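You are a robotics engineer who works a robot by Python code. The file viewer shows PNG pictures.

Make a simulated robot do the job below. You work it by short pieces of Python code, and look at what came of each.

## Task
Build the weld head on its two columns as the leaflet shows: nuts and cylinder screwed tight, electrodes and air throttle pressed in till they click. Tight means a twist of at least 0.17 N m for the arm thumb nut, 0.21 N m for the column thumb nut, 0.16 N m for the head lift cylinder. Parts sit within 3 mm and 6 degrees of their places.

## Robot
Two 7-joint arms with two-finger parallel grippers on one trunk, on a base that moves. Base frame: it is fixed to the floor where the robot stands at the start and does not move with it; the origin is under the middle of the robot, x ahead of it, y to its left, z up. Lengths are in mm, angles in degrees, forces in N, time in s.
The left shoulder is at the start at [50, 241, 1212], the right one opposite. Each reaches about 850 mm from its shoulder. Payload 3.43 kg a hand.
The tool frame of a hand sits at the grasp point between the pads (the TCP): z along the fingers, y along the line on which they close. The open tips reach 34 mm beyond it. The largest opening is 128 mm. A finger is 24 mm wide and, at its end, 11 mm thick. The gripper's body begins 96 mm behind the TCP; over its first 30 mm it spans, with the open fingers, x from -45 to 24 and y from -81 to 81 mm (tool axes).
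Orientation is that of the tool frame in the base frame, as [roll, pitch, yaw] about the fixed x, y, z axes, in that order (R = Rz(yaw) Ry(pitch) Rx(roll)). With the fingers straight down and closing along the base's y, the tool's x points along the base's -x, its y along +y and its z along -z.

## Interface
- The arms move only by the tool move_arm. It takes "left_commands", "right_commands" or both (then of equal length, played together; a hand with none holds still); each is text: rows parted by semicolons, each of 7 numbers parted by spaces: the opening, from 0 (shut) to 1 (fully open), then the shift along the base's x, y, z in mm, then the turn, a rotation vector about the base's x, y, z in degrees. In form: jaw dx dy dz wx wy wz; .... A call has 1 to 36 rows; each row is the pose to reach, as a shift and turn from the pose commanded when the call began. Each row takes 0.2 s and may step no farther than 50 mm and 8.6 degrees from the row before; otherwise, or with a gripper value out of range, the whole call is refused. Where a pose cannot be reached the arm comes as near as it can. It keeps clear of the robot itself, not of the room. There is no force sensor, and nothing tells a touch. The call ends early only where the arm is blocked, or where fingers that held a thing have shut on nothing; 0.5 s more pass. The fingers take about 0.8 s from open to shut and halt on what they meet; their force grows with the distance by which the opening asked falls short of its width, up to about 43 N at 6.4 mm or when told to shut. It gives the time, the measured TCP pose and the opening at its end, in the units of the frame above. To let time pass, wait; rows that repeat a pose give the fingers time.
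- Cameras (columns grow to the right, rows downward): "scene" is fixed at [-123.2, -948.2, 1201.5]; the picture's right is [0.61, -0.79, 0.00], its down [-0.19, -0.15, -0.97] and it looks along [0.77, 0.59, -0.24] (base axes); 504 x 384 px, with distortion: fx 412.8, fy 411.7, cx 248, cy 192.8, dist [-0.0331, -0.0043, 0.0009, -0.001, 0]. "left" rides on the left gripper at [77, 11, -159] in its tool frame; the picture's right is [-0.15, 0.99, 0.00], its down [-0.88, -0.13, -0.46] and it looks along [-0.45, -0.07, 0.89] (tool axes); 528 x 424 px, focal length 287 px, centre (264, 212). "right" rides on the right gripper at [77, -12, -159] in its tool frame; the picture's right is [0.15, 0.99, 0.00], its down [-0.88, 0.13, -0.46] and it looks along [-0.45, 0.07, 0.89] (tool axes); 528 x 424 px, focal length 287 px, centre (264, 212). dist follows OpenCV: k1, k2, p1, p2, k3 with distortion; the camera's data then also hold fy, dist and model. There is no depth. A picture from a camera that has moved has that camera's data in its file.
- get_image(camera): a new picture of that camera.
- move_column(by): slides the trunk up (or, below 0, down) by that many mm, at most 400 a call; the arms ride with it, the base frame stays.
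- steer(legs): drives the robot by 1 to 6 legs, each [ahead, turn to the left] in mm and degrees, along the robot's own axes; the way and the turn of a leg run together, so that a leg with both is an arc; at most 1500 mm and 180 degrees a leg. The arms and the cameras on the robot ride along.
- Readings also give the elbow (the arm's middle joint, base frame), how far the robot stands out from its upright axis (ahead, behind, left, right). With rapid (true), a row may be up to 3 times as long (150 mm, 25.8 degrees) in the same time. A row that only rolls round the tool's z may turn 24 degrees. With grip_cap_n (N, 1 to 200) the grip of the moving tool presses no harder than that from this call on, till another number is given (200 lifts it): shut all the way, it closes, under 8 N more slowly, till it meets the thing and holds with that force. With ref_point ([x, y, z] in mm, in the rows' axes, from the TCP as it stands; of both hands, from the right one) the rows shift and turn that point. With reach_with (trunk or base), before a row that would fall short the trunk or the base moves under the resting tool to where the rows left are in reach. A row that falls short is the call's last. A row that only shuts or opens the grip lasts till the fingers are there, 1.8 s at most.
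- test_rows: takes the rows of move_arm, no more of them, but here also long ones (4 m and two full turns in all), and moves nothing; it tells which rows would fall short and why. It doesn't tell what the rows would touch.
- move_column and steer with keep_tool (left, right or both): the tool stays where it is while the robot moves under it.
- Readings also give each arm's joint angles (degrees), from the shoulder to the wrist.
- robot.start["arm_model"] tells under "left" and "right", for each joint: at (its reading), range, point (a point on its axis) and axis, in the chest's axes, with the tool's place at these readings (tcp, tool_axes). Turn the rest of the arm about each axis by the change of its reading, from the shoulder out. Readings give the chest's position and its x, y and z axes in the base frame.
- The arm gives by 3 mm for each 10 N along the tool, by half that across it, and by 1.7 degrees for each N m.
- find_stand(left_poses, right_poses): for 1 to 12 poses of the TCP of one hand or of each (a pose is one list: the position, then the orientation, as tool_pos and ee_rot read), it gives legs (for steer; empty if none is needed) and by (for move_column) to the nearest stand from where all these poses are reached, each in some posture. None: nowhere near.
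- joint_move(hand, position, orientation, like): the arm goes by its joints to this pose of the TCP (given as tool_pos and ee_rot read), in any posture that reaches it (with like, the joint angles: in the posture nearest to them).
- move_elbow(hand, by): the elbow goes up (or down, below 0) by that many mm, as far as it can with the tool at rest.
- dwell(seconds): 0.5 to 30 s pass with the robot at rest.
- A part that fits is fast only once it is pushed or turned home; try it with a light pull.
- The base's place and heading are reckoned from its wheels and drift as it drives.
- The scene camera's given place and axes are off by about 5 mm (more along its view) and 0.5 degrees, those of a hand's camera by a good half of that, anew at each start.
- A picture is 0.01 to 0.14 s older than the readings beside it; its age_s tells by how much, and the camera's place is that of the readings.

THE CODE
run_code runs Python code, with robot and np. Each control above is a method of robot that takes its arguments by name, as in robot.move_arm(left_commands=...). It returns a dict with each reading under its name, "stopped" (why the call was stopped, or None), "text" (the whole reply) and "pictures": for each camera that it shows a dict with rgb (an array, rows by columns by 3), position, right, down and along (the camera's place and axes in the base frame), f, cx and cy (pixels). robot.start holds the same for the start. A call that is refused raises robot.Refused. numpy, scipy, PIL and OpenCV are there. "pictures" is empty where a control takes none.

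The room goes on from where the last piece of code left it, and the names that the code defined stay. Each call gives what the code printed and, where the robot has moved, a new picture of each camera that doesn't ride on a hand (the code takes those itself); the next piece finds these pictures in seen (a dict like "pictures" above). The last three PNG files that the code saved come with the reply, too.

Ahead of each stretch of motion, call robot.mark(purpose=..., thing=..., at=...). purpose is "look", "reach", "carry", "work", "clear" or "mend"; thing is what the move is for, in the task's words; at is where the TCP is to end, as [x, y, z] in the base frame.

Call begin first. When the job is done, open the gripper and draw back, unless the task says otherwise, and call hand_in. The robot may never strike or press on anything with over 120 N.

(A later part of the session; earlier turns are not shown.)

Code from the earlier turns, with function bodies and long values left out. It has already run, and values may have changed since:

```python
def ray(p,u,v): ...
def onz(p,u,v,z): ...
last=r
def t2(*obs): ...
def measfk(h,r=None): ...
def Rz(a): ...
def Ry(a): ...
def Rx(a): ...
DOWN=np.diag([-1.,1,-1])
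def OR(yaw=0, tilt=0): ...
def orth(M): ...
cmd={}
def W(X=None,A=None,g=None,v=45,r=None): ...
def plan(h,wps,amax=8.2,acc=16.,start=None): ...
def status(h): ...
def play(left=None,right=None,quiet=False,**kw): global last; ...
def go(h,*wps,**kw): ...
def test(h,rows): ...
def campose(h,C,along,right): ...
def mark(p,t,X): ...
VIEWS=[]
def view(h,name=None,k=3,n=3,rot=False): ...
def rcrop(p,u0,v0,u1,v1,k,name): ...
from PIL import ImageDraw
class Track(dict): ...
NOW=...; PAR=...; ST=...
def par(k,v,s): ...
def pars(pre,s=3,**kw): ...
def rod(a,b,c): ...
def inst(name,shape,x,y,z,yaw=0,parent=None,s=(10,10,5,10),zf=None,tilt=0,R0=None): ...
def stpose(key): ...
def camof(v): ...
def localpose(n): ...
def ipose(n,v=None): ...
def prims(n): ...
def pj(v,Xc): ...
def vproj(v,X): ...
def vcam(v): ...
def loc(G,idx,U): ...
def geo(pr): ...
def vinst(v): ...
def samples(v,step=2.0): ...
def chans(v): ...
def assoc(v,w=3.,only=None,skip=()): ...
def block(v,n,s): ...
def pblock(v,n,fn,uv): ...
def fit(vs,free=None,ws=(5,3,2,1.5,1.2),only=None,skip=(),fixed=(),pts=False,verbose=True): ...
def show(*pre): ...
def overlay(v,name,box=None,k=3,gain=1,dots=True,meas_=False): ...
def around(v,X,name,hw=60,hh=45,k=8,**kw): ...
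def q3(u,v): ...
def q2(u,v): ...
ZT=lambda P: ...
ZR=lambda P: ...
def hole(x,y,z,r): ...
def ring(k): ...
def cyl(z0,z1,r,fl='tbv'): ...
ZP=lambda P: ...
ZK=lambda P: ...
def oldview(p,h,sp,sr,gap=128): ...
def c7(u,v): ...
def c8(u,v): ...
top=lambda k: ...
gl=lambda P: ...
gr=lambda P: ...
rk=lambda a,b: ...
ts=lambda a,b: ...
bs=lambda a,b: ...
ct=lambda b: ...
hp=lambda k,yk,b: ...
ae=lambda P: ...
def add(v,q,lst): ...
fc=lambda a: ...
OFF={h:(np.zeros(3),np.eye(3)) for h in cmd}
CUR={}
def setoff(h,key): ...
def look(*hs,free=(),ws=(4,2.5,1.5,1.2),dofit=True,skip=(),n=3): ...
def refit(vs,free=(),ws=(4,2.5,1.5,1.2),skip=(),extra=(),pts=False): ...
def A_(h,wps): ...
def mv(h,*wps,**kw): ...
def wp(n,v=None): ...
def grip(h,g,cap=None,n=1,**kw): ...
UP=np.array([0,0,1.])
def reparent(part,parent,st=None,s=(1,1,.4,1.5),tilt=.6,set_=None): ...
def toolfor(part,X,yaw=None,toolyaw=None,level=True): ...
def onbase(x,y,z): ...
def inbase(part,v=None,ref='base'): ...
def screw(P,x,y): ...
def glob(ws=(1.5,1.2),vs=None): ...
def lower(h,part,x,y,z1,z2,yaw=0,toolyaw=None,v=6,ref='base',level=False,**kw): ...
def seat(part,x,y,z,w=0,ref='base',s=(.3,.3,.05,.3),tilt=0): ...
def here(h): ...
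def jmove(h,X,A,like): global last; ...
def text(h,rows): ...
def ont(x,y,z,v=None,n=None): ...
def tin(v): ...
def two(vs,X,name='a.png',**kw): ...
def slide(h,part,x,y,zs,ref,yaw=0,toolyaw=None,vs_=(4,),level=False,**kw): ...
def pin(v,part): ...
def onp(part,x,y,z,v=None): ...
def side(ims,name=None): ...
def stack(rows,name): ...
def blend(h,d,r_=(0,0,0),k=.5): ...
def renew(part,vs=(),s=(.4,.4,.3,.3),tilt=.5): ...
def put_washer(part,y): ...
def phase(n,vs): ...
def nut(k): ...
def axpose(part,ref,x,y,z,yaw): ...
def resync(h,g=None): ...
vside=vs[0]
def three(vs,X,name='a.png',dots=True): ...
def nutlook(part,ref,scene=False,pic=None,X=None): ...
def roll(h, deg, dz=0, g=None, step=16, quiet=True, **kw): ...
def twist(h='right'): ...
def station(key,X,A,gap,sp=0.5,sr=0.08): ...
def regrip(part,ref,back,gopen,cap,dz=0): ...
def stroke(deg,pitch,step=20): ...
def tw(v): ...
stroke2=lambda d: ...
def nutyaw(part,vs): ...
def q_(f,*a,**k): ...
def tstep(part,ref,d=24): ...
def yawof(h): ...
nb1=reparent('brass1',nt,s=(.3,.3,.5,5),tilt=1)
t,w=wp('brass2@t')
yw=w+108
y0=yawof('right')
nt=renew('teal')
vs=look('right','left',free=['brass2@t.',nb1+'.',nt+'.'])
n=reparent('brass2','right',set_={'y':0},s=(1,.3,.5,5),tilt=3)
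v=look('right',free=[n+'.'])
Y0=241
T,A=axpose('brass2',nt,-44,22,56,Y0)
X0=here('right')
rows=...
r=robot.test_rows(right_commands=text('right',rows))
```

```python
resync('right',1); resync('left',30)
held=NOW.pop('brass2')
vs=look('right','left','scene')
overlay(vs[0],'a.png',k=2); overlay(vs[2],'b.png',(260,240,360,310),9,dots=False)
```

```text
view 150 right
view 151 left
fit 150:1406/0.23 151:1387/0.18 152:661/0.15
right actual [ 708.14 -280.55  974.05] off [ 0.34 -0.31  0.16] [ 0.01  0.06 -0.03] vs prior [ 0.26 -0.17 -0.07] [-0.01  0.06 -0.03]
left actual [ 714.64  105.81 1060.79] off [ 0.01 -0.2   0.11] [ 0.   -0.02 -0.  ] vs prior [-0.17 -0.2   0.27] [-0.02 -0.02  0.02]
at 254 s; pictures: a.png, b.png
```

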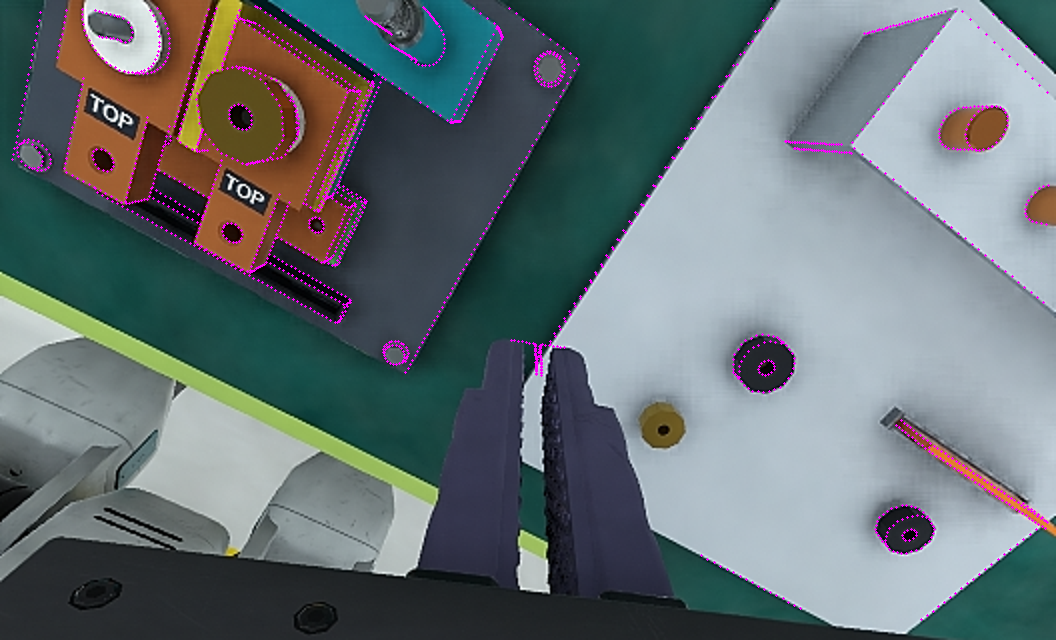

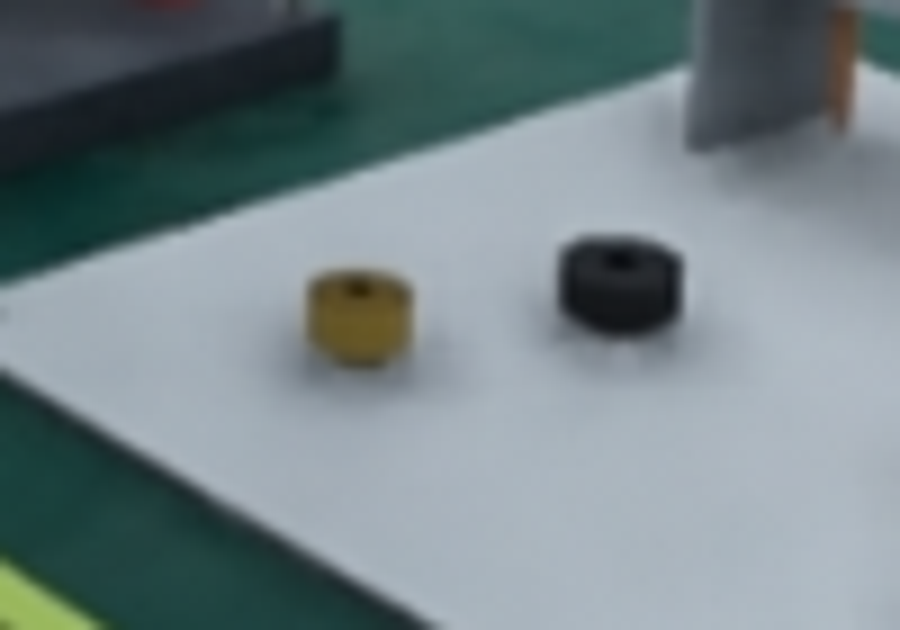

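```python
vs[0]['skip']=['fing']; ST[CUR['right']]['gap']=10
X=onz(vcam(vs[0]),*q2(664,430),PAR['zt']+16.2); inst('brass2@f','brass',X[0],X[1],0,0,s=(3,3,0,20),zf=ZP)
for v in vs: v['inst'].append('brass2@f')
fit(vs,free=['brass2@f.'],only=['brass2'],ws=(2,1.5)); nutyaw('brass2',vs); fit(vs,free=['brass2@f.'],only=['brass2'],ws=(1.5,1.2)); show('brass2@f.')
def pickyaw(w,near,rel=14): return near+((w-rel-near+18)%36-18)
t,w=wp('brass2@f'); T=t+UP*33.5; yw=pickyaw(w,205); print(T,yw)
OFF['right']=(np.array([.3,0,-.3]),rod(0,0,0)); cmd['right']['g']=12
mark('mend','arm thumb nut',T)
mv('right',W(T+UP*45,OR(yw),g=35,r=22),W(T,v=12))
v=look('right',free=['brass2@f.']); print(T)
assert np.linalg.norm(here('right')-T)<1.8
grip('right',0,cap=15)
n=reparent('brass2','right',set_={'y':0},s=(1,.3,.5,5),tilt=3)
v=look('right',free=[n+'.']); i1=around(v,onp('brass2',0,0,5),None,40,30,8,gain=1.5)
mark('carry','arm thumb nut',ont(-44,22,78))
mv('right',W(here('right')+UP*8,v=3))
n=renew('brass2',s=(1,.3,1,10),tilt=4)
v=look('right',free=[n+'.']); side([i1,around(v,onp('brass2',0,0,5),None,40,30,8,gain=1.5)],'a.png')
```

```text
fit 150:29/0.08 152:13/0.09
slip since last (mod 36): 7.5
fit 150:29/0.09 152:13/0.13
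brass2@f. x=684.66(0.11) y=-382.90(0.09) w=7.34(2.06)
[ 684.66 -382.9   863.85] 209.34467276355062
right cmd [ 684.36 -382.9   864.15] err [ 0.66 -0.16  0.85] fk [ 0.51 -0.26  0.14] rot [-0.05  0.09 -0.14] gap 33.9 q [  92.   58. -116.  117.   80.  -68. -148.] chest [ 300.03 -125.25 1219.  ]
view 153 right
fit 153:542/0.22
right actual [ 685.11 -383.41  864.57] off [ 0.75 -0.51  0.42] [-0.    0.12 -0.18] vs prior [0.62 0.1  0.25] [ 0.05  0.03 -0.06]
brass2@f. x=684.63(0.06) y=-382.82(0.06) w=7.44(0.87)
[ 684.66 -382.9   863.85]
right cmd [ 684.36 -382.9   864.15] err [ 0.57 -0.19  0.85] fk [0.64 0.08 0.17] rot [-0.05  0.09 -0.14] gap 22.7 q [  92.   58. -116.  117.   80.  -68. -148.] chest [ 299.93 -125.28 1219.  ]
brass2@73 [  0.06  -0.72 -34.22] 158.28
view 154 right
fit 154:507/0.21
right actual [ 684.83 -383.45  864.08] off [ 0.47 -0.55 -0.07] [ 0.01  0.09 -0.19] vs prior [ 0.3  -0.12 -0.24] [ 0.03  0.02 -0.03]
brass2@73. x=0.31(0.22) y=0.07(0.15) z=-34.28(0.39) w=157.44(1.04) rx=0.07(0.84) ry=-0.60(0.59)
right cmd [ 684.36 -382.9   872.15] err [ 0.71 -0.98  1.45] fk [ 0.21 -0.44 -0.38] rot [-0.05  0.09 -0.14] gap 22.7 q [  93.   58. -116.  117.   80.  -69. -148.] chest [ 299.93 -125.28 1219.  ]
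view 155 right
fit 155:508/0.22
right actual [ 684.64 -383.65  871.5 ] off [ 0.28 -0.75 -0.65] [ 0.03  0.1  -0.19] vs prior [ 0.35  0.13 -0.63] [ 0.03  0.02 -0.04]
brass2@74. x=0.39(0.27) y=0.07(0.15) z=-34.45(0.52) w=157.42(1.06) rx=0.30(0.83) ry=-0.70(0.59)
at 258 s; pictures: scene, a.png
```

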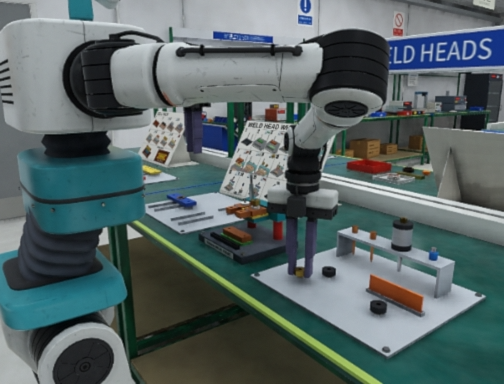

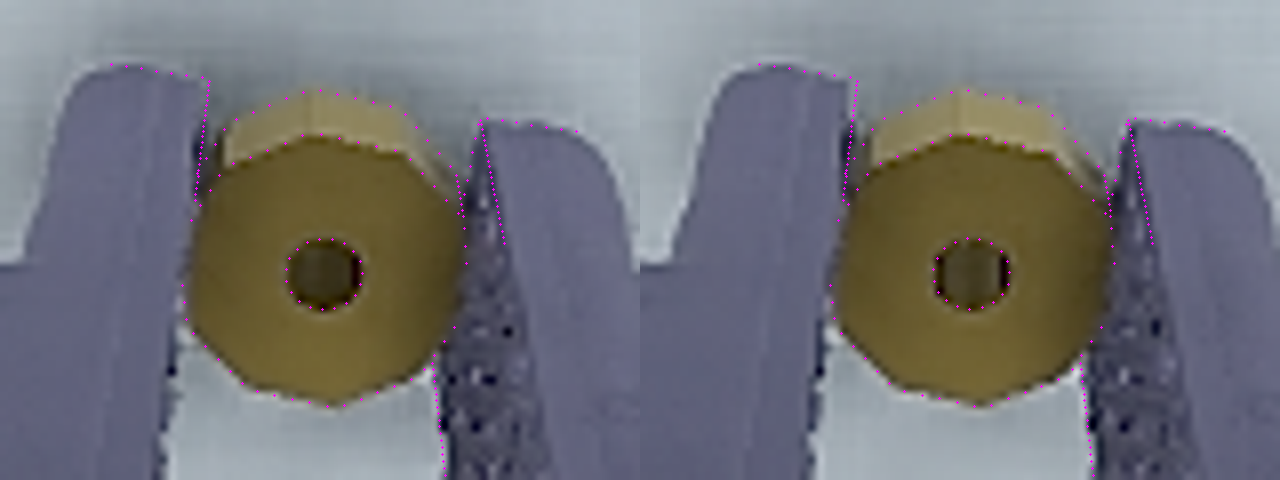

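```python
Y0=240
T,A=axpose('brass2',nt,-44,22,56,Y0)
mark('carry','arm thumb nut',T-UP*12)
OFF['right']=(np.array([.6,-.1,-.3]),rod(0,0,0))
rows=plan('right',A_('right',[W([705,-300,T[2]+14],OR(220),v=28,r=45),W(T+UP*18,A,v=28,r=7),W(T,v=8)]),acc=10)
r=robot.test_rows(right_commands=text('right',rows)); print(len(rows),r['text']); assert 'every row' in r['text']
play(right=rows)
vs,p=nutlook('brass2',nt,True,'a.png')
```

```text
17 every row is in reach
right cmd [ 730.15 -122.41  979.33] err [ 2.09 -0.89  0.17] fk [0.73 0.32 0.24] rot [-0.01  0.11 -0.01] gap 22.7 q [  99.   12. -102.   94.   97.  -80. -160.] chest [ 300.03 -125.25 1218.8 ]
view 156 right
view 157 left
fit 156:890/0.19 157:1201/0.20 158:682/0.14
right actual [ 730.93 -122.58  979.64] off [ 0.78 -0.17  0.32] [-0.    0.24  0.01] vs prior [ 0.23 -0.04  0.24] [-0.02  0.1  -0.03]
left actual [ 714.73  105.85 1060.46] off [ 0.09 -0.16 -0.22] [ 0.01  0.05 -0.01] vs prior [-0.21 -0.36  0.22] [-0.01 -0.   -0.01]
brass2@75. x=0.09(0.12) y=-0.01(0.13) z=-34.11(0.24) w=157.52(1.34) rx=-0.56(0.82) ry=0.34(0.59)
brass2 in teal@71 [-43.86  22.22  56.95] yaw 37.53 lean [ 0.56 -0.57]
TCP in ref [-43.67  22.3   91.06] cmd [-44.46  22.47  90.77]
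at 262 s; pictures: scene, a.png
```

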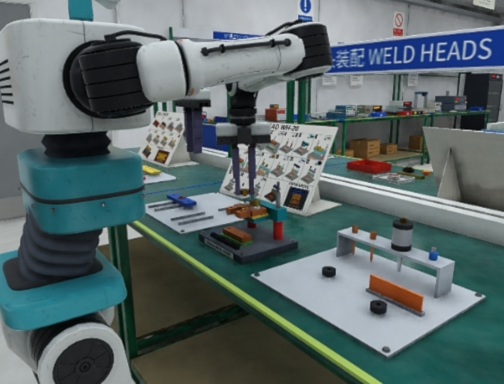

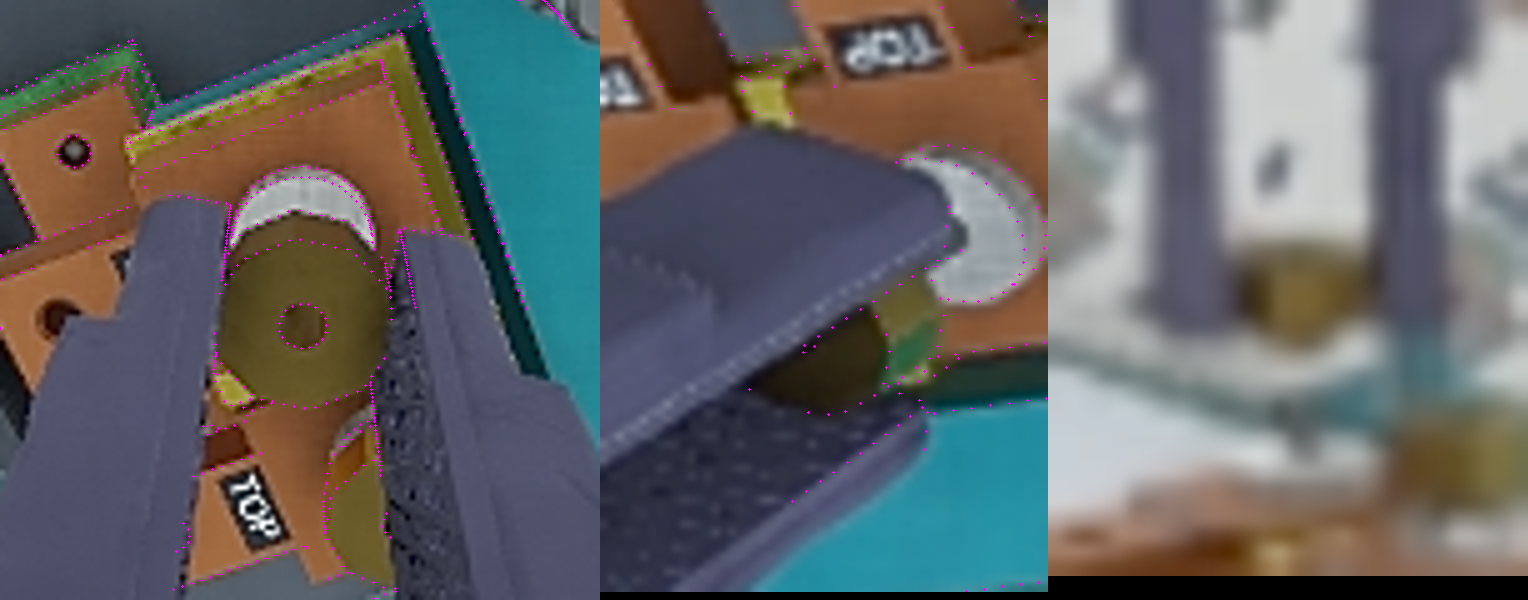

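```python
OFF['right']=(np.array([.8,-.1,-.3]),rod(0,.1,0))
T1,A=axpose('brass2',nt,-44,22,53,Y0); T,A=axpose('brass2',nt,-44,22,42.5,Y0)
mv('right',W(T1,A,v=3,r=1),W(T,v=3))
vs,p=q_(nutlook,'brass2',nt); print(p)
assert 43.2<p[2]<44.6
mark('work','arm thumb nut',here('right')-UP*4)
def sreport(part,ref):
    vs,p=q_(nutlook,part,ref); print(p,tw(vs[0]),'off',OFF['right'][0],last['right_finger_gap'],last['right_joint angles'][6],'z in hand %.1f'%PAR[NOW[part]+'.z']); return vs,p
z=p[2]
for i in range(4):
    if i: q_(regrip,'brass2',nt,324,30,15,dz=-.8 if i==1 else 0)
    stroke(324,1.0,step=23); vs,p=sreport('brass2',nt)
    assert p[2]<z-.3; z=p[2]
two(vs,ont(-44,12,45))
```

```text
right cmd [ 730.21 -122.69  965.49] err [ 0.28 -0.31  0.51] fk [0.93 0.47 1.08] rot [-0.01  0.21 -0.01] gap 22.7 q [  98.   12. -102.   94.   96.  -79. -160.] chest [ 300.18 -125.41 1218.8 ]
[-44.37  22.05  44.2 ]
[-43.86  21.81  42.55] [-0.    0.02 -0.14  0.14] off [ 0.99 -0.17  0.6 ] 22.7 159.3 z in hand -34.1
[-43.7   21.73  41.62] [ 0.01 -0.04 -0.08  1.34] off [ 1.02 -0.7   0.04] 22.7 159.9 z in hand -34.3
[-43.81  21.83  40.79] [ 0.01 -0.04 -0.03  0.77] off [ 0.94 -0.39  0.05] 22.6 160.2 z in hand -34.3
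[-43.72  21.8   39.79] [-0.3  -0.21 -0.23  0.43] off [ 1.02 -0.76  0.08] 22.6 160.5 z in hand -34.4
at 296 s; pictures: scene, a.png
```

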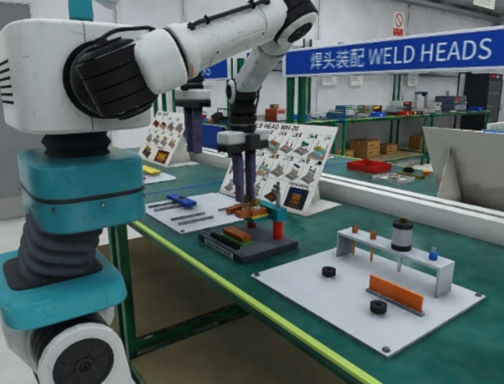

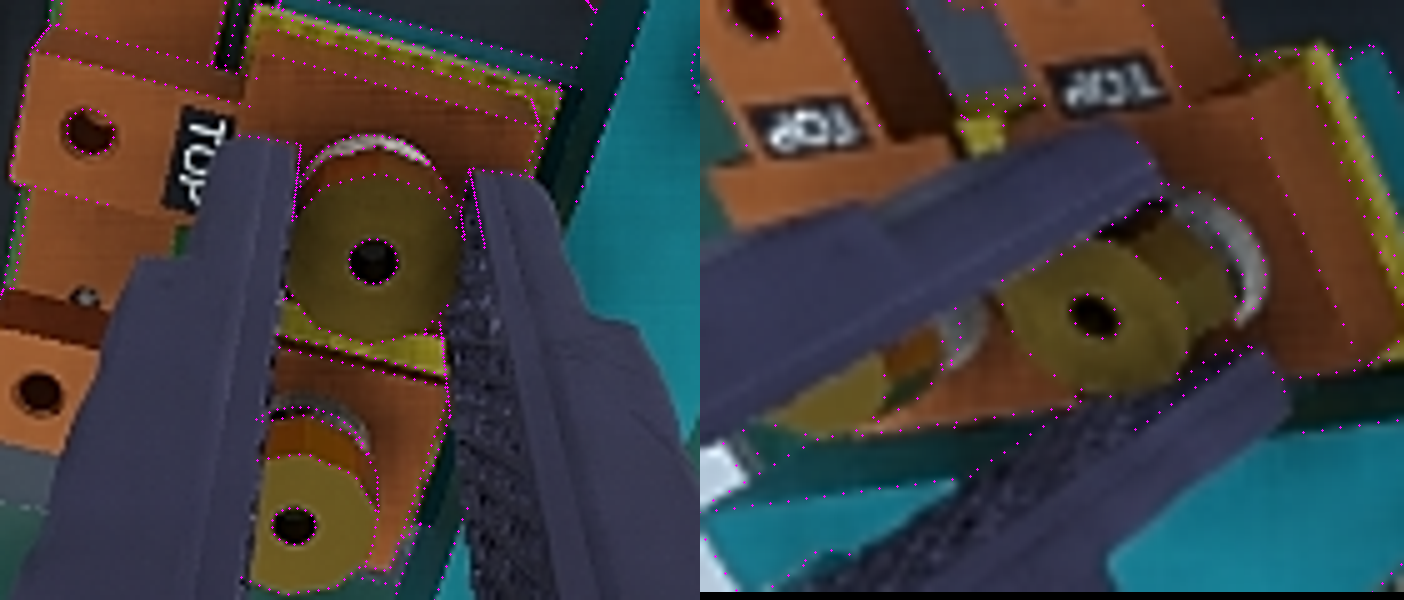

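```python
q_(regrip,'brass2',nt,288,30,35)
def lagread(vs): return float(np.mean(tw(vs[0])[:3]))
def tighten(part,ref,d=24,maxn=11,goal=.62):
    ns=0
    for i in range(maxn):
        if last['right_joint angles'][6]+d>168: print('stroke at its end'); return False,None
        sl,vs=tstep(part,ref,d); ns+=sl>12
        if (lagread(vs)>goal and ns>=1) or ns>=3: return True,vs
    return False,vs
ok,vs=tighten('brass2',nt); print(ok)
```

```text
[-44.07  21.96  40.06] [-0.   -0.01 -0.06  0.28] 23.9 -99.4 slip since last (mod 36): 2.2
[-44.04  21.89  39.97] [-0.09 -0.01 -0.15 -0.08] 23.9 -75.5 slip since last (mod 36): -0.9
[-44.1   21.99  40.06] [0.21 0.15 0.23 0.66] 23.9 -51.8 slip since last (mod 36): 1.0
[-43.92  22.03  40.02] [0.   0.06 0.02 0.39] 23.9 -27.9 slip since last (mod 36): -1.0
[-43.84  21.97  39.9 ] [-0.01 -0.19 -0.14  0.22] 23.9 -3.9 slip since last (mod 36): 1.3
[-44.07  21.95  40.02] [-0.22 -0.21 -0.17  0.13] 23.9 20.1 slip since last (mod 36): -2.3
[-44.32  21.98  39.95] [-0.02  0.22  0.08  0.54] 23.9 43.6 slip since last (mod 36): 1.0
[-44.72  22.    40.56] [-0.   -0.01 -0.09  0.  ] 22.7 67.4 slip since last (mod 36): 11.0
[-44.31  22.05  40.46] [ 0.    0.11 -0.08  0.04] 22.0 90.6 slip since last (mod 36): 7.7
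[-44.15  22.04  40.05] [1.11 1.15 1.12 1.55] 22.5 113.3 slip since last (mod 36): 3.2
[-43.94  21.98  39.9 ] [0.21 0.27 0.22 0.51] 23.5 137.5 slip since last (mod 36): 24.2
False
at 316 s; pictures: scene
```

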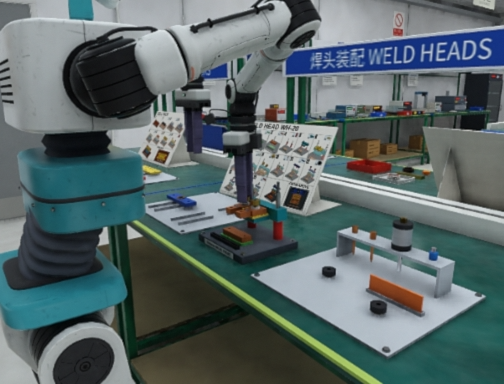

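```python
c=vcam(vside)
def onaxis(c,uv,X):
    o,d=ray(c,*uv); s=((X[:2]-o[:2])@d[:2])/(d[:2]@d[:2]); return (o+s*d)[2]-X[2]
def sv(x,y): return np.array([230-(x+.5)/7-.5,265-(y+.5)/7-.5])
print('elec tip',onaxis(c,sv(495,852),wp('elec2@t')[0]),onaxis(c,sv(173,783),wp('elec1@t')[0]),'taper',onaxis(c,sv(503,800),wp('elec2@t')[0]),'rod',onaxis(c,sv(1045,930),wp('cyl@t')[0]),'nose',onaxis(c,sv(1080,634),wp('cyl@t')[0]))
mark('clear','arm thumb nut',here('right')+UP*45)
grip('right',30,quiet=True); nb2=reparent('brass2',nt,s=(.3,.3,.5,5),tilt=1)
t,w=wp('elec1@t'); T=t+UP*35.5; y0=yawof('right'); print(y0)
X0=here('right'); OFF['right']=(np.array([.3,-.2,-.2]),rod(0,0,0))
mark('reach','electrode',T)
mv('right',W(X0+[-2,0,45],v=25,r=18),W([728,-235,1035],OR(-25),r=45),W([800,-340,1010],OR(-5),g=26,r=40),W(T+UP*45,OR(0),r=20),W(T,v=12))
nt=renew('teal'); na1=renew('arm1',s=(.5,.5,.3,2),tilt=0); na2=renew('arm2',s=(.5,.5,.3,2),tilt=0); ny=renew('yellow',s=(.5,.5,.3,1),tilt=0)
vs=look('right','left',free=['elec1@t.',nb2+'.',nt+'.',na1+'.',na2+'.',ny+'.']); print(T)
side([around(vs[0],t,None,70,50,5,gain=1.3),around(vs[1],ont(-55,0,35),None,44,32,8)],'a.png')
```

```text
elec tip -54.62194273344903 -54.241841207822176 taper -46.710560050487175 rod -49.828771111732976 nose -9.625995227099565
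brass2@100 [-43.94  21.98  39.9 ] 26.52
-59.90664438008427
right cmd [ 856.56 -374.53  923.35] err [0.77 0.45 0.35] fk [ 0.03 -0.1  -0.41] rot [-0.1  0.  -0.2] gap 26.5 q [ 100.   35. -118.   75.  104.  -71.   36.] chest [ 299.34 -126.41 1218.2 ]
view 199 right
view 200 left
fit 199:719/0.39 200:1373/0.16
right actual [ 856.19 -374.36  923.08] off [-0.37  0.17 -0.27] [-0.12 -0.03 -0.15] vs prior [-0.1   0.28  0.11] [-0.01 -0.01  0.04]
left actual [ 714.6   105.86 1060.4 ] off [-0.03 -0.15 -0.28] [ 0.03  0.04 -0.01] vs prior [0.53 0.23 0.5 ] [-0.04 -0.07  0.01]
elec1@t. x=856.70(0.12) y=-374.88(0.10)
brass2@100. x=-43.87(0.17) y=21.99(0.24) z=39.86(0.30) w=26.95(2.18) rx=-0.03(0.57) ry=-0.13(0.66)
teal@101. x=55.28(0.14) y=-0.02(0.20) z=49.86(0.20) w=0.01(0.08) rx=-0.00(0.11) ry=-1.36(0.15)
arm1@102. x=-43.79(0.15) y=21.38(0.24) z=15.96(0.26) w=-0.24(0.29)
arm2@103. x=-43.99(0.16) y=-22.58(0.28) z=16.04(0.26) w=-0.19(0.33)
yellow@104. x=-43.51(0.18) y=-0.51(0.23) z=11.89(0.26) w=-0.31(0.29)
[ 856.86 -374.73  923.15]
at 322 s; pictures: scene, a.png
```

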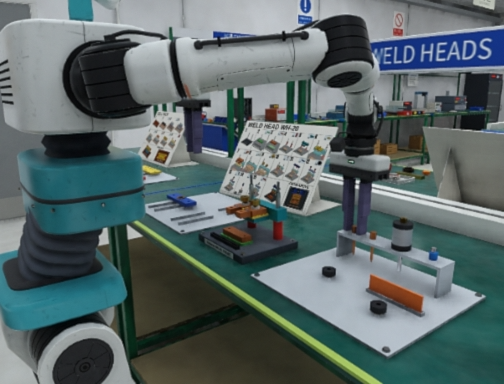

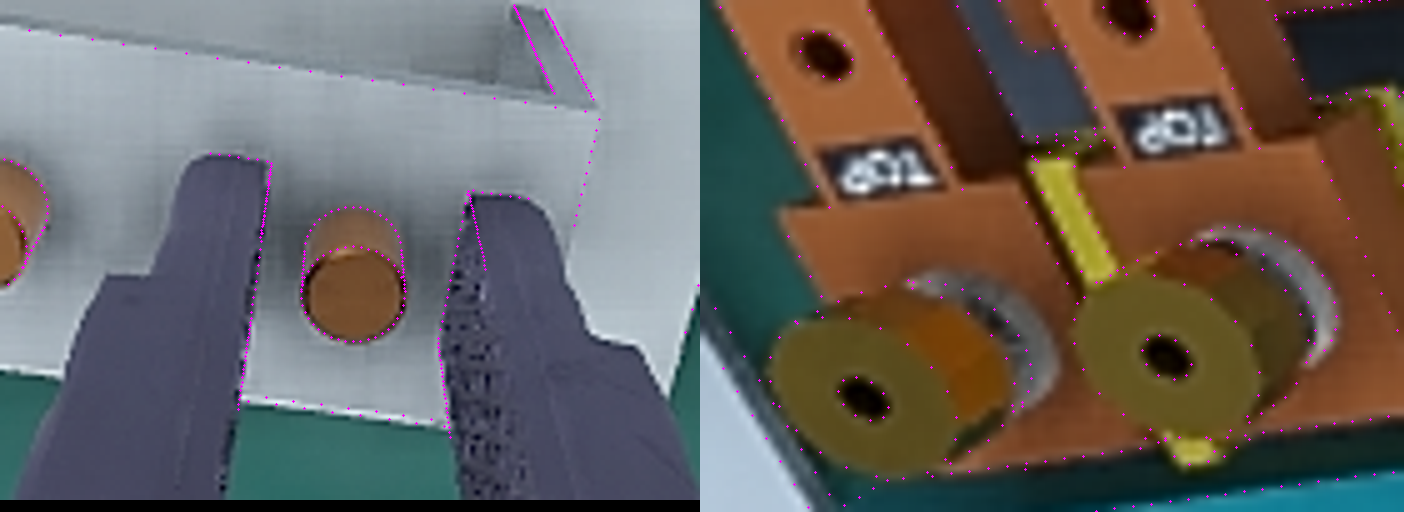

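```python
par('E.l',46.5,.1)
def fetch_elec(part,arm):
    grip('right',0,cap=20,quiet=True); print('gap',last['right_finger_gap'])
    n=reparent(part,'right',set_={'y':0},s=(1,.3,.4,0),tilt=2)
    T,A=axpose(part,arm,-42,0,73.5,0)
    mark('carry','electrode',T-UP*59.5)
    mv('right',W(here('right')+UP*35,v=10),quiet=True)
    vs=look('right','scene',free=[n+'.'])
    assert abs(PAR[n+'.ry'])<4 and abs(PAR[n+'.x'])<2
    OFF['right']=(np.array([0,0,-.2]),rod(0,0,0))
    rows=plan('right',A_('right',[W(here('right')+UP*55,v=20,r=22),W([720,-290,T[2]+16],v=35,r=50),W(T+UP*16,A,v=30,r=8),W(T,v=8)]),acc=12)
    play(right=rows)
    vs2=look('right','left','scene',dofit=False); refit(vs2,[n+'.',arm+'.'],extra=vs)
    return vs2
def tipin(part,ref,l):
    R_,t=ipose(NOW[part],{'st':CUR}); Rb,tb=ipose(ref); p=Rb.T@(t-R_[:,2]*l-tb); print('tip in',ref,p); return p
vs=fetch_elec('elec1',na2); inbase('elec1',ref=na2); tipin('elec1',na2,54.5)
X=onp('elec1',0,0,-30); side([around(vs[0],X,None,50,50,6,gain=1.3),around(vs[1],onp('elec1',0,0,-55),None,28,37,8,gain=1.3),around(vs[2],X,None,18,25,12,gain=1.3)],'a.png')
```

```text
gap 12.6
elec1@105 [  0.5   -0.45 -35.44] 0.15
view 201 right
fit 201:813/0.32 202:693/0.15
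right actual [ 856.11 -375.34  957.18] off [-0.45 -0.81 -1.17] [-0.03 -0.13 -0.13] vs prior [-0.07  0.18 -1.36] [ 0.04 -0.    0.04]
elec1@105. x=0.12(0.21) y=-0.30(0.09) z=-35.41(0.34) rx=-1.43(0.27) ry=-0.34(0.79)
right cmd [ 687.42 -167.38 1012.72] err [-0.92 -0.23  0.58] fk [-0.39 -1.05 -0.39] rot [-0.    0.16 -0.08] gap 12.6 q [ 114.   20. -111.  109.  107.  -72.   83.] chest [ 299.31 -126.31 1218.6 ]
view 203 right
view 204 left
fit 203:1008/0.19 204:1368/0.17 205:688/0.14 201:815/0.31 202:691/0.15
right actual [ 687.05 -167.29 1013.24] off [-0.37  0.09  0.52] [-0.01  0.14 -0.05] vs prior [0.58 0.97 0.64] [ 0.03 -0.02  0.02]
left actual [ 714.69  105.83 1060.39] off [ 0.05 -0.18 -0.29] [ 0.02  0.04 -0.02] vs prior [0.32 0.19 0.27] [-0.03 -0.02  0.  ]
elec1@105. x=0.24(0.12) y=0.13(0.06) z=-35.70(0.31) rx=0.52(0.15) ry=-0.46(0.22)
arm2@103. x=-44.02(0.08) y=-22.53(0.18) z=16.09(0.12) w=-0.15(0.24)
elec1 in arm2@103 [-42.67   0.19  73.91] yaw 0.06 lean [-0.32 -0.51]
tip in arm2@103 [-42.36   0.68  19.41]
at 328 s; pictures: scene, a.png
```

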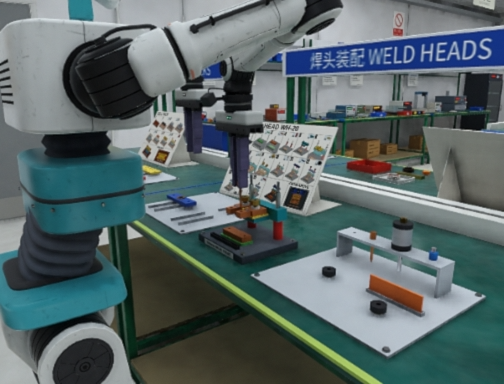

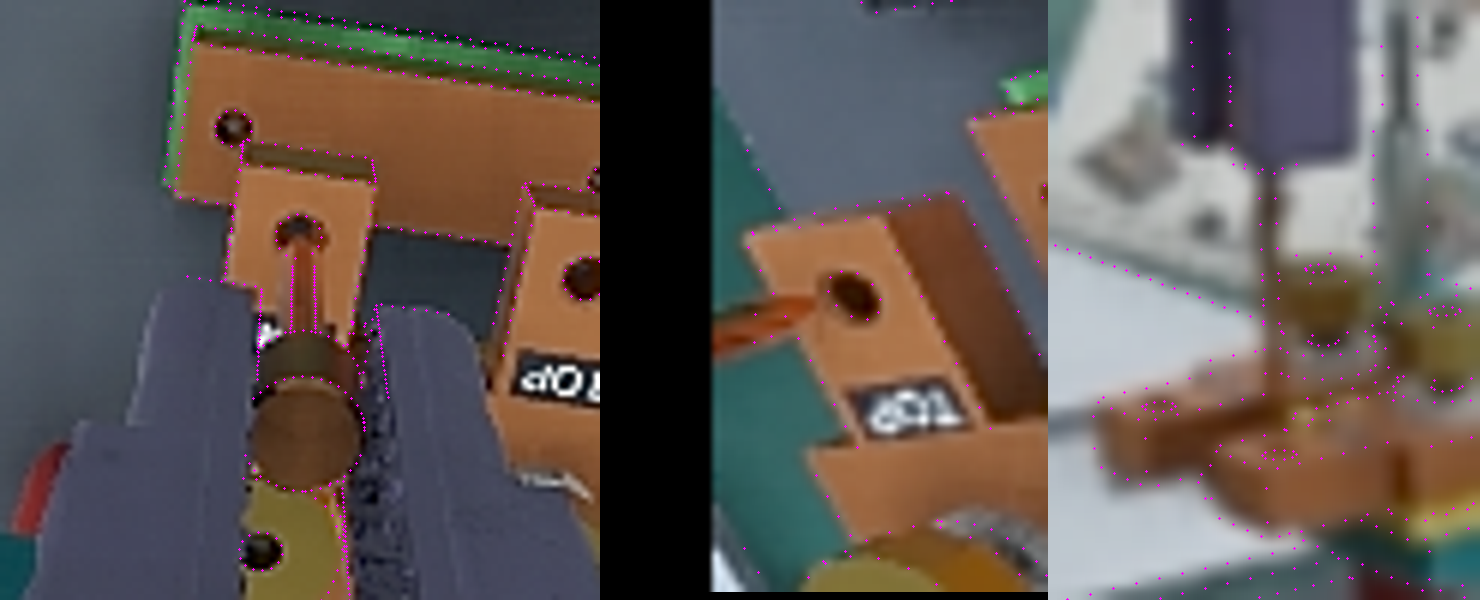

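```python
def epush(part,arm,zs,vs_,x=-42,y=0,yaw=0,**kw):
    wps=[]
    for z,v_ in zip(zs,vs_):
        T,A=axpose(part,arm,x,y,z,yaw); wps.append(W(T,A,v=v_,r=1))
    OFF['right']=FREE; mv('right',*wps,quiet=True,**kw)
    n=renew(part,s=(.4,.3,1.5,0),tilt=1.5); tn=renew('teal',s=(.3,.3,.5,.2),tilt=1)
    vs=q_(look,'right','left','scene',free=[n+'.',tn+'.']); p=q_(inbase,part,ref=arm)
    Rb,tb=ipose(arm); print('asked',zs[-1],'part',p,'in hand %.2f'%PAR[n+'.z'],'TCP z %.2f'%(Rb.T@(stpose(CUR['right'])[1]-tb))[2],'give',OFF['right'][0]-FREE[0],'teal z,ry %.2f %.2f'%(PAR[tn+'.z'],PAR[tn+'.ry']),'gap',last['right_finger_gap'])
    return vs,p
FREE=(np.array([-.3,.2,.2]),rod(0,.1,0))
vs,p=epush('elec1',na2,(69,60,22),(4,5,9))
assert abs(p[2]-22)<2
mark('work','electrode',here('right')-UP*8)
vs,p=epush('elec1',na2,(13,),(3,),grip_cap_n=38)
three(vs,onp('elec1',0,0,0))
```

```text
asked 22 part [-42.4   -0.22  22.6 ] in hand -35.71 TCP z 58.31 give [-0.1  -0.15  0.7 ] teal z,ry 49.91 -1.33 gap 12.6
asked 13 part [-42.03  -0.21  14.41] in hand -35.28 TCP z 49.69 give [0.18 0.07 0.92] teal z,ry 49.82 -1.30 gap 12.5
at 331 s; pictures: scene, a.png
```

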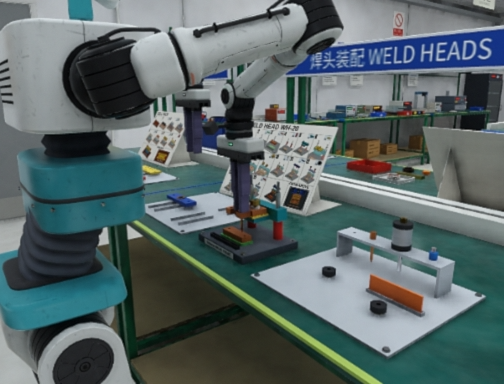

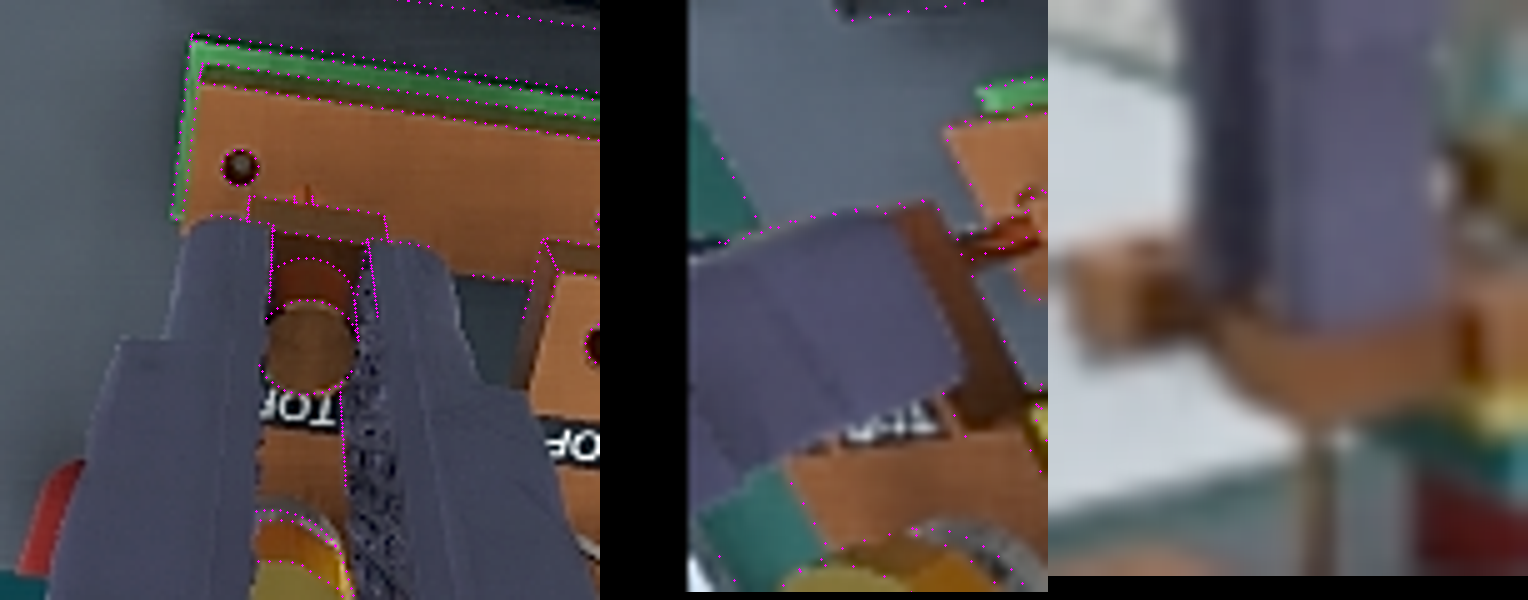

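```python
vs,p=epush('elec1',na2,(8.5,),(2,))
vs,p=epush('elec1',na2,(17,),(2,))
three(vs,onp('elec1',0,0,0))
```

```text
asked 8.5 part [-42.34   0.22  14.85] in hand -34.53 TCP z 49.38 give [-0.31 -0.08  5.61] teal z,ry 49.89 -1.36 gap 12.5
asked 17 part [-42.65   0.16  15.57] in hand -33.96 TCP z 49.53 give [-0.05 -0.05 -1.74] teal z,ry 49.86 -1.15 gap 12.5
at 333 s; pictures: scene, a.png
```

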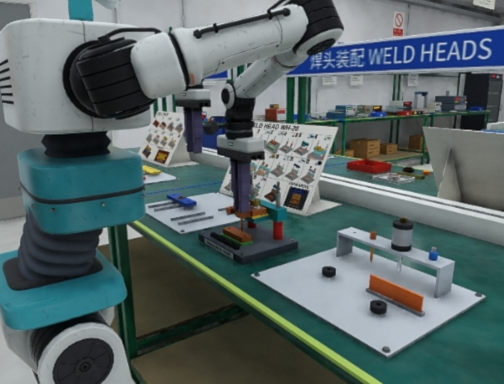

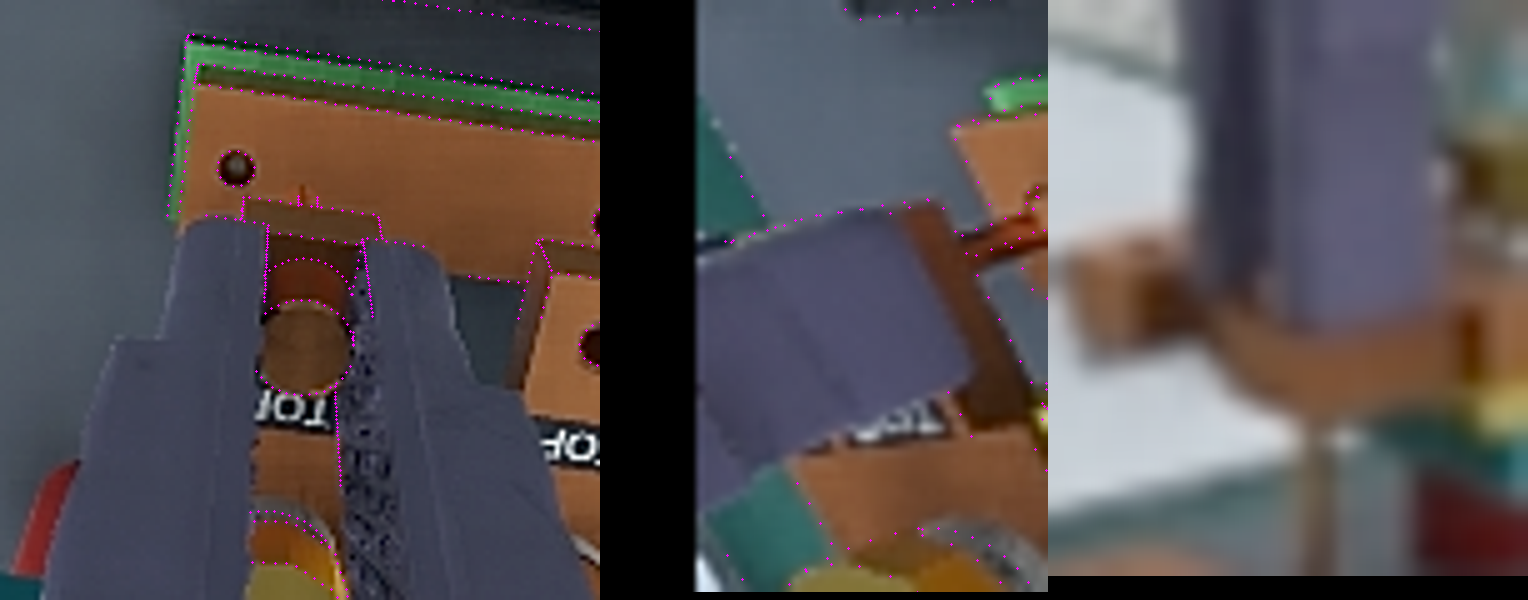

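```python
mark('clear','electrode',here('right')+UP*45)
grip('right',26,quiet=True); ne1=seat('elec1',-42,0,14,ref=na2,s=(.4,.4,1,0),tilt=1)
t,w=wp('elec2@t'); T=t+UP*35.8
X0=here('right'); OFF['right']=(np.array([-.4,0,-.4]),rod(-.05,0,-.1))
mark('reach','electrode',T)
mv('right',W(X0+[-1,0,45],v=25,r=20),W([715,-290,1005],r=50),W(T+UP*60,OR(0),r=28),W(T,v=12))
nt=renew('teal')
vs=look('right','left',free=['elec2@t.',ne1+'.',nt+'.']); print(T)
assert np.linalg.norm(here('right')-T)<1.6
vs=fetch_elec('elec2',na1); inbase('elec2',ref=na1); tipin('elec2',na1,54.5)
X=onp('elec2',0,0,-30); side([around(vs[0],X,None,50,50,6,gain=1.3),around(vs[1],onp('elec2',0,0,-55),None,34,37,8,gain=1.3),around(vs[2],X,None,18,25,12,gain=1.3)],'a.png')
```

```text
right cmd [ 857.3  -424.86  923.85] err [ 1.03 -0.37 -0.55] fk [ 0.51 -0.07 -1.09] rot [ 0.05 -0.1  -0.1 ] gap 26.4 q [ 100.   40. -119.   74.  104.  -71.   30.] chest [ 300.18 -125.73 1217.6 ]
view 218 right
view 219 left
fit 218:886/0.30 219:1384/0.17
right actual [ 857.16 -424.94  923.52] off [-0.14 -0.08 -0.32] [ 0.19 -0.09 -0.07] vs prior [-0.36 -0.03  0.54] [0.06 0.05 0.04]
left actual [ 714.66  105.77 1060.44] off [ 0.02 -0.23 -0.25] [ 0.03  0.02 -0.01] vs prior [-0.43  0.02  0.34] [0.01 0.01 0.01]
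elec2@t. x=856.73(0.11) y=-424.65(0.08)
elec1@114. x=-42.20(0.13) y=-0.16(0.36) z=14.64(0.46) rx=-0.64(0.80) ry=1.67(0.33)
teal@115. x=55.26(0.12) y=-0.28(0.19) z=49.89(0.19) w=-0.00(0.07) rx=-0.02(0.08) ry=-1.35(0.11)
[ 856.9  -424.86  923.45]
gap 12.8
elec2@116 [ -0.5    0.14 -35.88] -0.03
view 220 right
fit 220:867/0.23 221:685/0.15
right actual [ 856.78 -424.25  958.42] off [-0.53  0.61 -0.43] [ 0.13 -0.12 -0.06] vs prior [ 0.51 -0.2  -0.64] [-0.01  0.03  0.02]
elec2@116. x=-0.97(0.20) y=0.18(0.08) z=-35.84(0.37) rx=1.02(0.24) ry=-0.09(0.73)
right cmd [ 688.56 -123.59 1013.15] err [ 0.04 -0.61  0.45] fk [-0.25  0.11  0.87] rot [0.21 0.05 0.2 ] gap 12.8 q [ 114.   11. -110.  103.  110.  -71.   85.] chest [ 299.32 -125.68 1219.6 ]
view 222 right
view 223 left
fit 222:1159/0.22 223:1383/0.18 224:684/0.15 220:869/0.24 221:685/0.15
right actual [ 688.38 -123.43 1013.5 ] off [-0.18  0.16  0.36] [0.07 0.06 0.13] vs prior [ 0.58  0.12 -0.23] [-0.05  0.05  0.01]
left actual [ 714.64  105.87 1060.48] off [ 0.01 -0.14 -0.2 ] [ 0.02  0.01 -0.02] vs prior [ 0.02 -0.03 -0.14] [-0.01 -0.01  0.  ]
elec2@116. x=-0.78(0.11) y=0.07(0.07) z=-36.09(0.30) rx=0.27(0.15) ry=-0.37(0.25)
arm1@102. x=-43.84(0.08) y=21.48(0.16) z=16.03(0.14) w=-0.29(0.21)
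elec2 in arm1@102 [-42.44   0.14  73.78] yaw 0.14 lean [-0.3  -0.34]
tip in arm1@102 [-42.15   0.46  19.28]
at 345 s; pictures: scene, a.png
```

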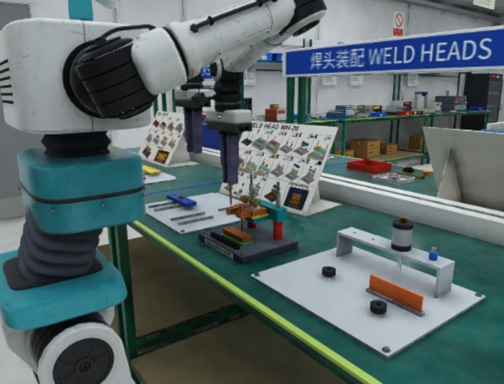

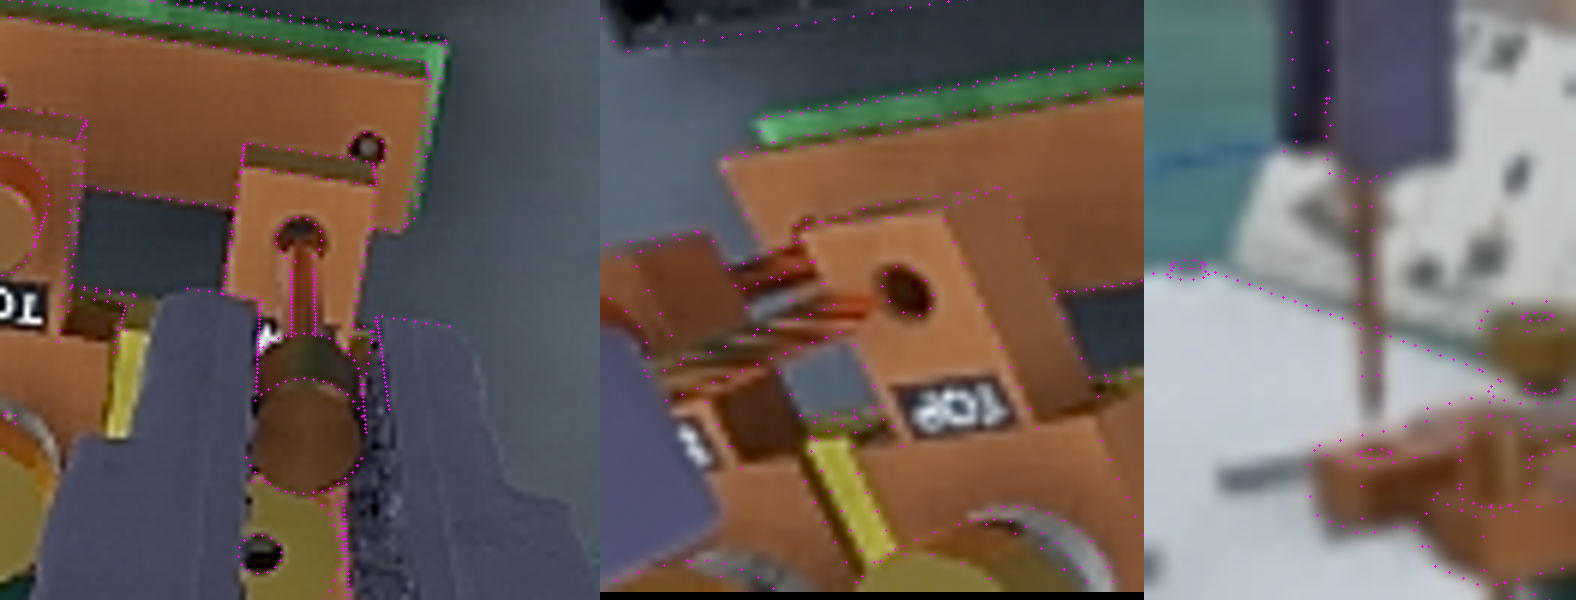

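```python
def epush(part,arm,zs,vs_,x=-42,y=0,yaw=0,sz=.2,**kw):
    wps=[]
    for z,v_ in zip(zs,vs_):
        T,A=axpose(part,arm,x,y,z,yaw); wps.append(W(T,A,v=v_,r=1))
    OFF['right']=FREE; mv('right',*wps,quiet=True,**kw)
    n=renew(part,s=(.3,.2,sz,0),tilt=1.); tn=renew('teal',s=(.3,.3,.5,.2),tilt=1)
    vs=q_(look,'right','left','scene',free=[n+'.',tn+'.']); p=q_(inbase,part,ref=arm)
    Rb,tb=ipose(arm); print('asked',zs[-1],'part',p,'in hand %.2f'%PAR[n+'.z'],'TCP z %.2f'%(Rb.T@(stpose(CUR['right'])[1]-tb))[2],'give',OFF['right'][0]-FREE[0],'teal z,ry %.2f %.2f'%(PAR[tn+'.z'],PAR[tn+'.ry']),'gap',last['right_finger_gap'])
    return vs,p
FREE=(np.array([-.25,.2,.4]),rod(0.05,.1,0.1))
vs,p=epush('elec2',na1,(69,60,19),(4,5,9))
assert abs(p[2]-19)<2.5
mark('work','electrode',here('right')-UP*5)
vs,p=epush('elec2',na1,(15,),(3,),grip_cap_n=38)
vs,p=epush('elec2',na1,(8,),(2,))
vs,p=epush('elec2',na1,(16.2,),(2,))
three(vs,onp('elec2',0,0,0))
```

```text
asked 19 part [-42.37  -0.56  18.97] in hand -36.12 TCP z 55.09 give [-0.17 -0.34 -0.13] teal z,ry 49.78 -1.36 gap 12.8
asked 15 part [-42.09  -0.46  16.12] in hand -36.07 TCP z 52.18 give [-0.15 -0.61  0.99] teal z,ry 49.79 -1.41 gap 12.4
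asked 8 part [-42.49  -0.13  15.22] in hand -36.07 TCP z 51.29 give [-0.57 -0.18  7.12] teal z,ry 49.80 -1.48 gap 12.4
asked 16.2 part [-42.45  -0.12  15.18] in hand -36.06 TCP z 51.24 give [-0.26 -0.19 -0.93] teal z,ry 49.74 -1.36 gap 12.4
at 350 s; pictures: scene, a.png
```

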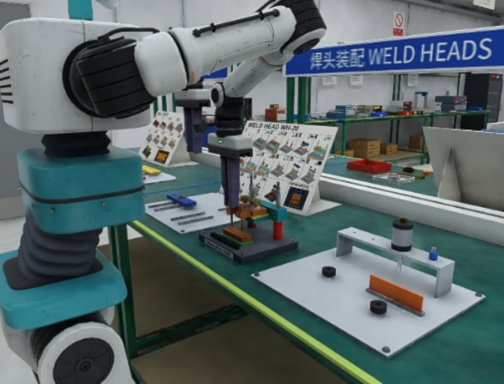

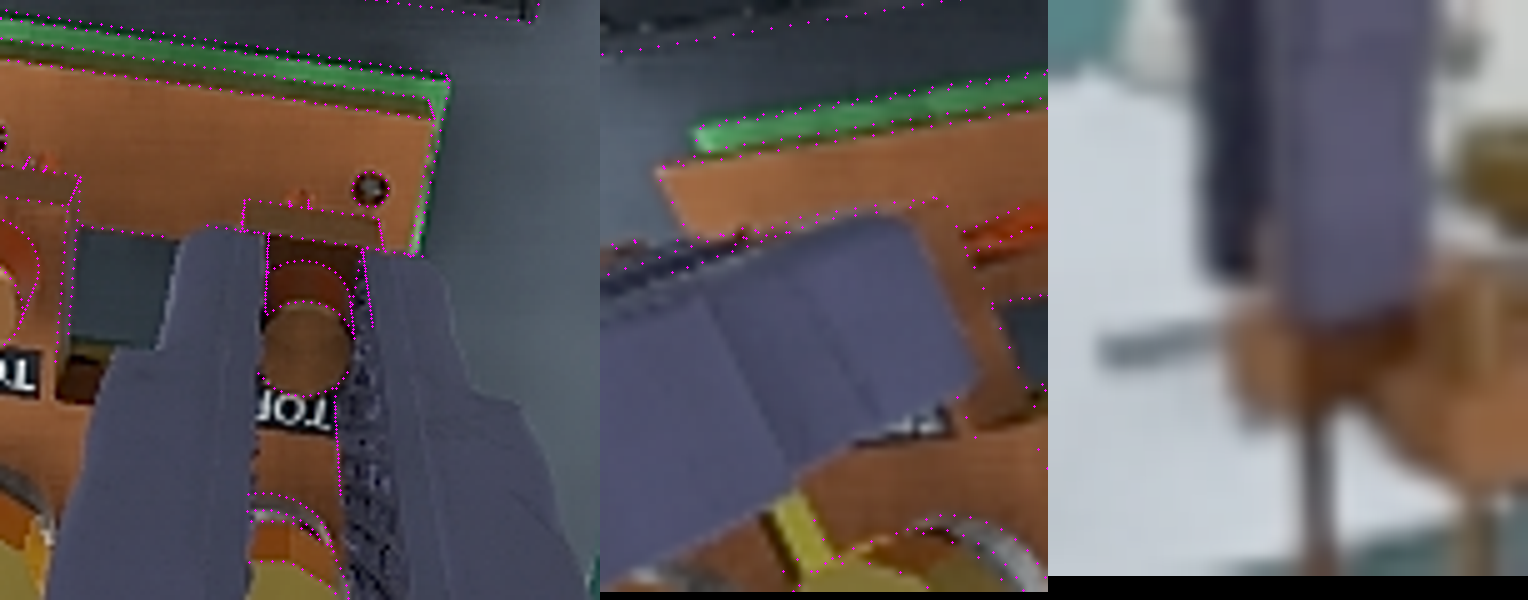

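```python
ids=[v['id'] for v in VIEWS[199:] if v['h']=='right']; print(ids)
def headrow(v):
    Y=v['rgb'][:,263:270].astype(float).mean(1); prof=Y[:,0]-Y[:,2]
    return prof
ims=[]
for i in ids:
    v=VIEWS[i]; im=overlay(v,None,(253,165,281,215),6,gain=1.6,dots=False); d=ImageDraw.Draw(im); d.text((2,2),str(i),fill=(255,255,0))
    for r_ in (180,187,203): d.line([(0,(r_-165)*6),(14,(r_-165)*6)],fill=(0,255,0))
    ims.append(im)
stack([ims[:7],ims[7:]],'a.png')
```

```text
[199, 201, 203, 206, 209, 212, 215, 218, 220, 222, 225, 228, 231, 234]
at 350 s; pictures: a.png
```

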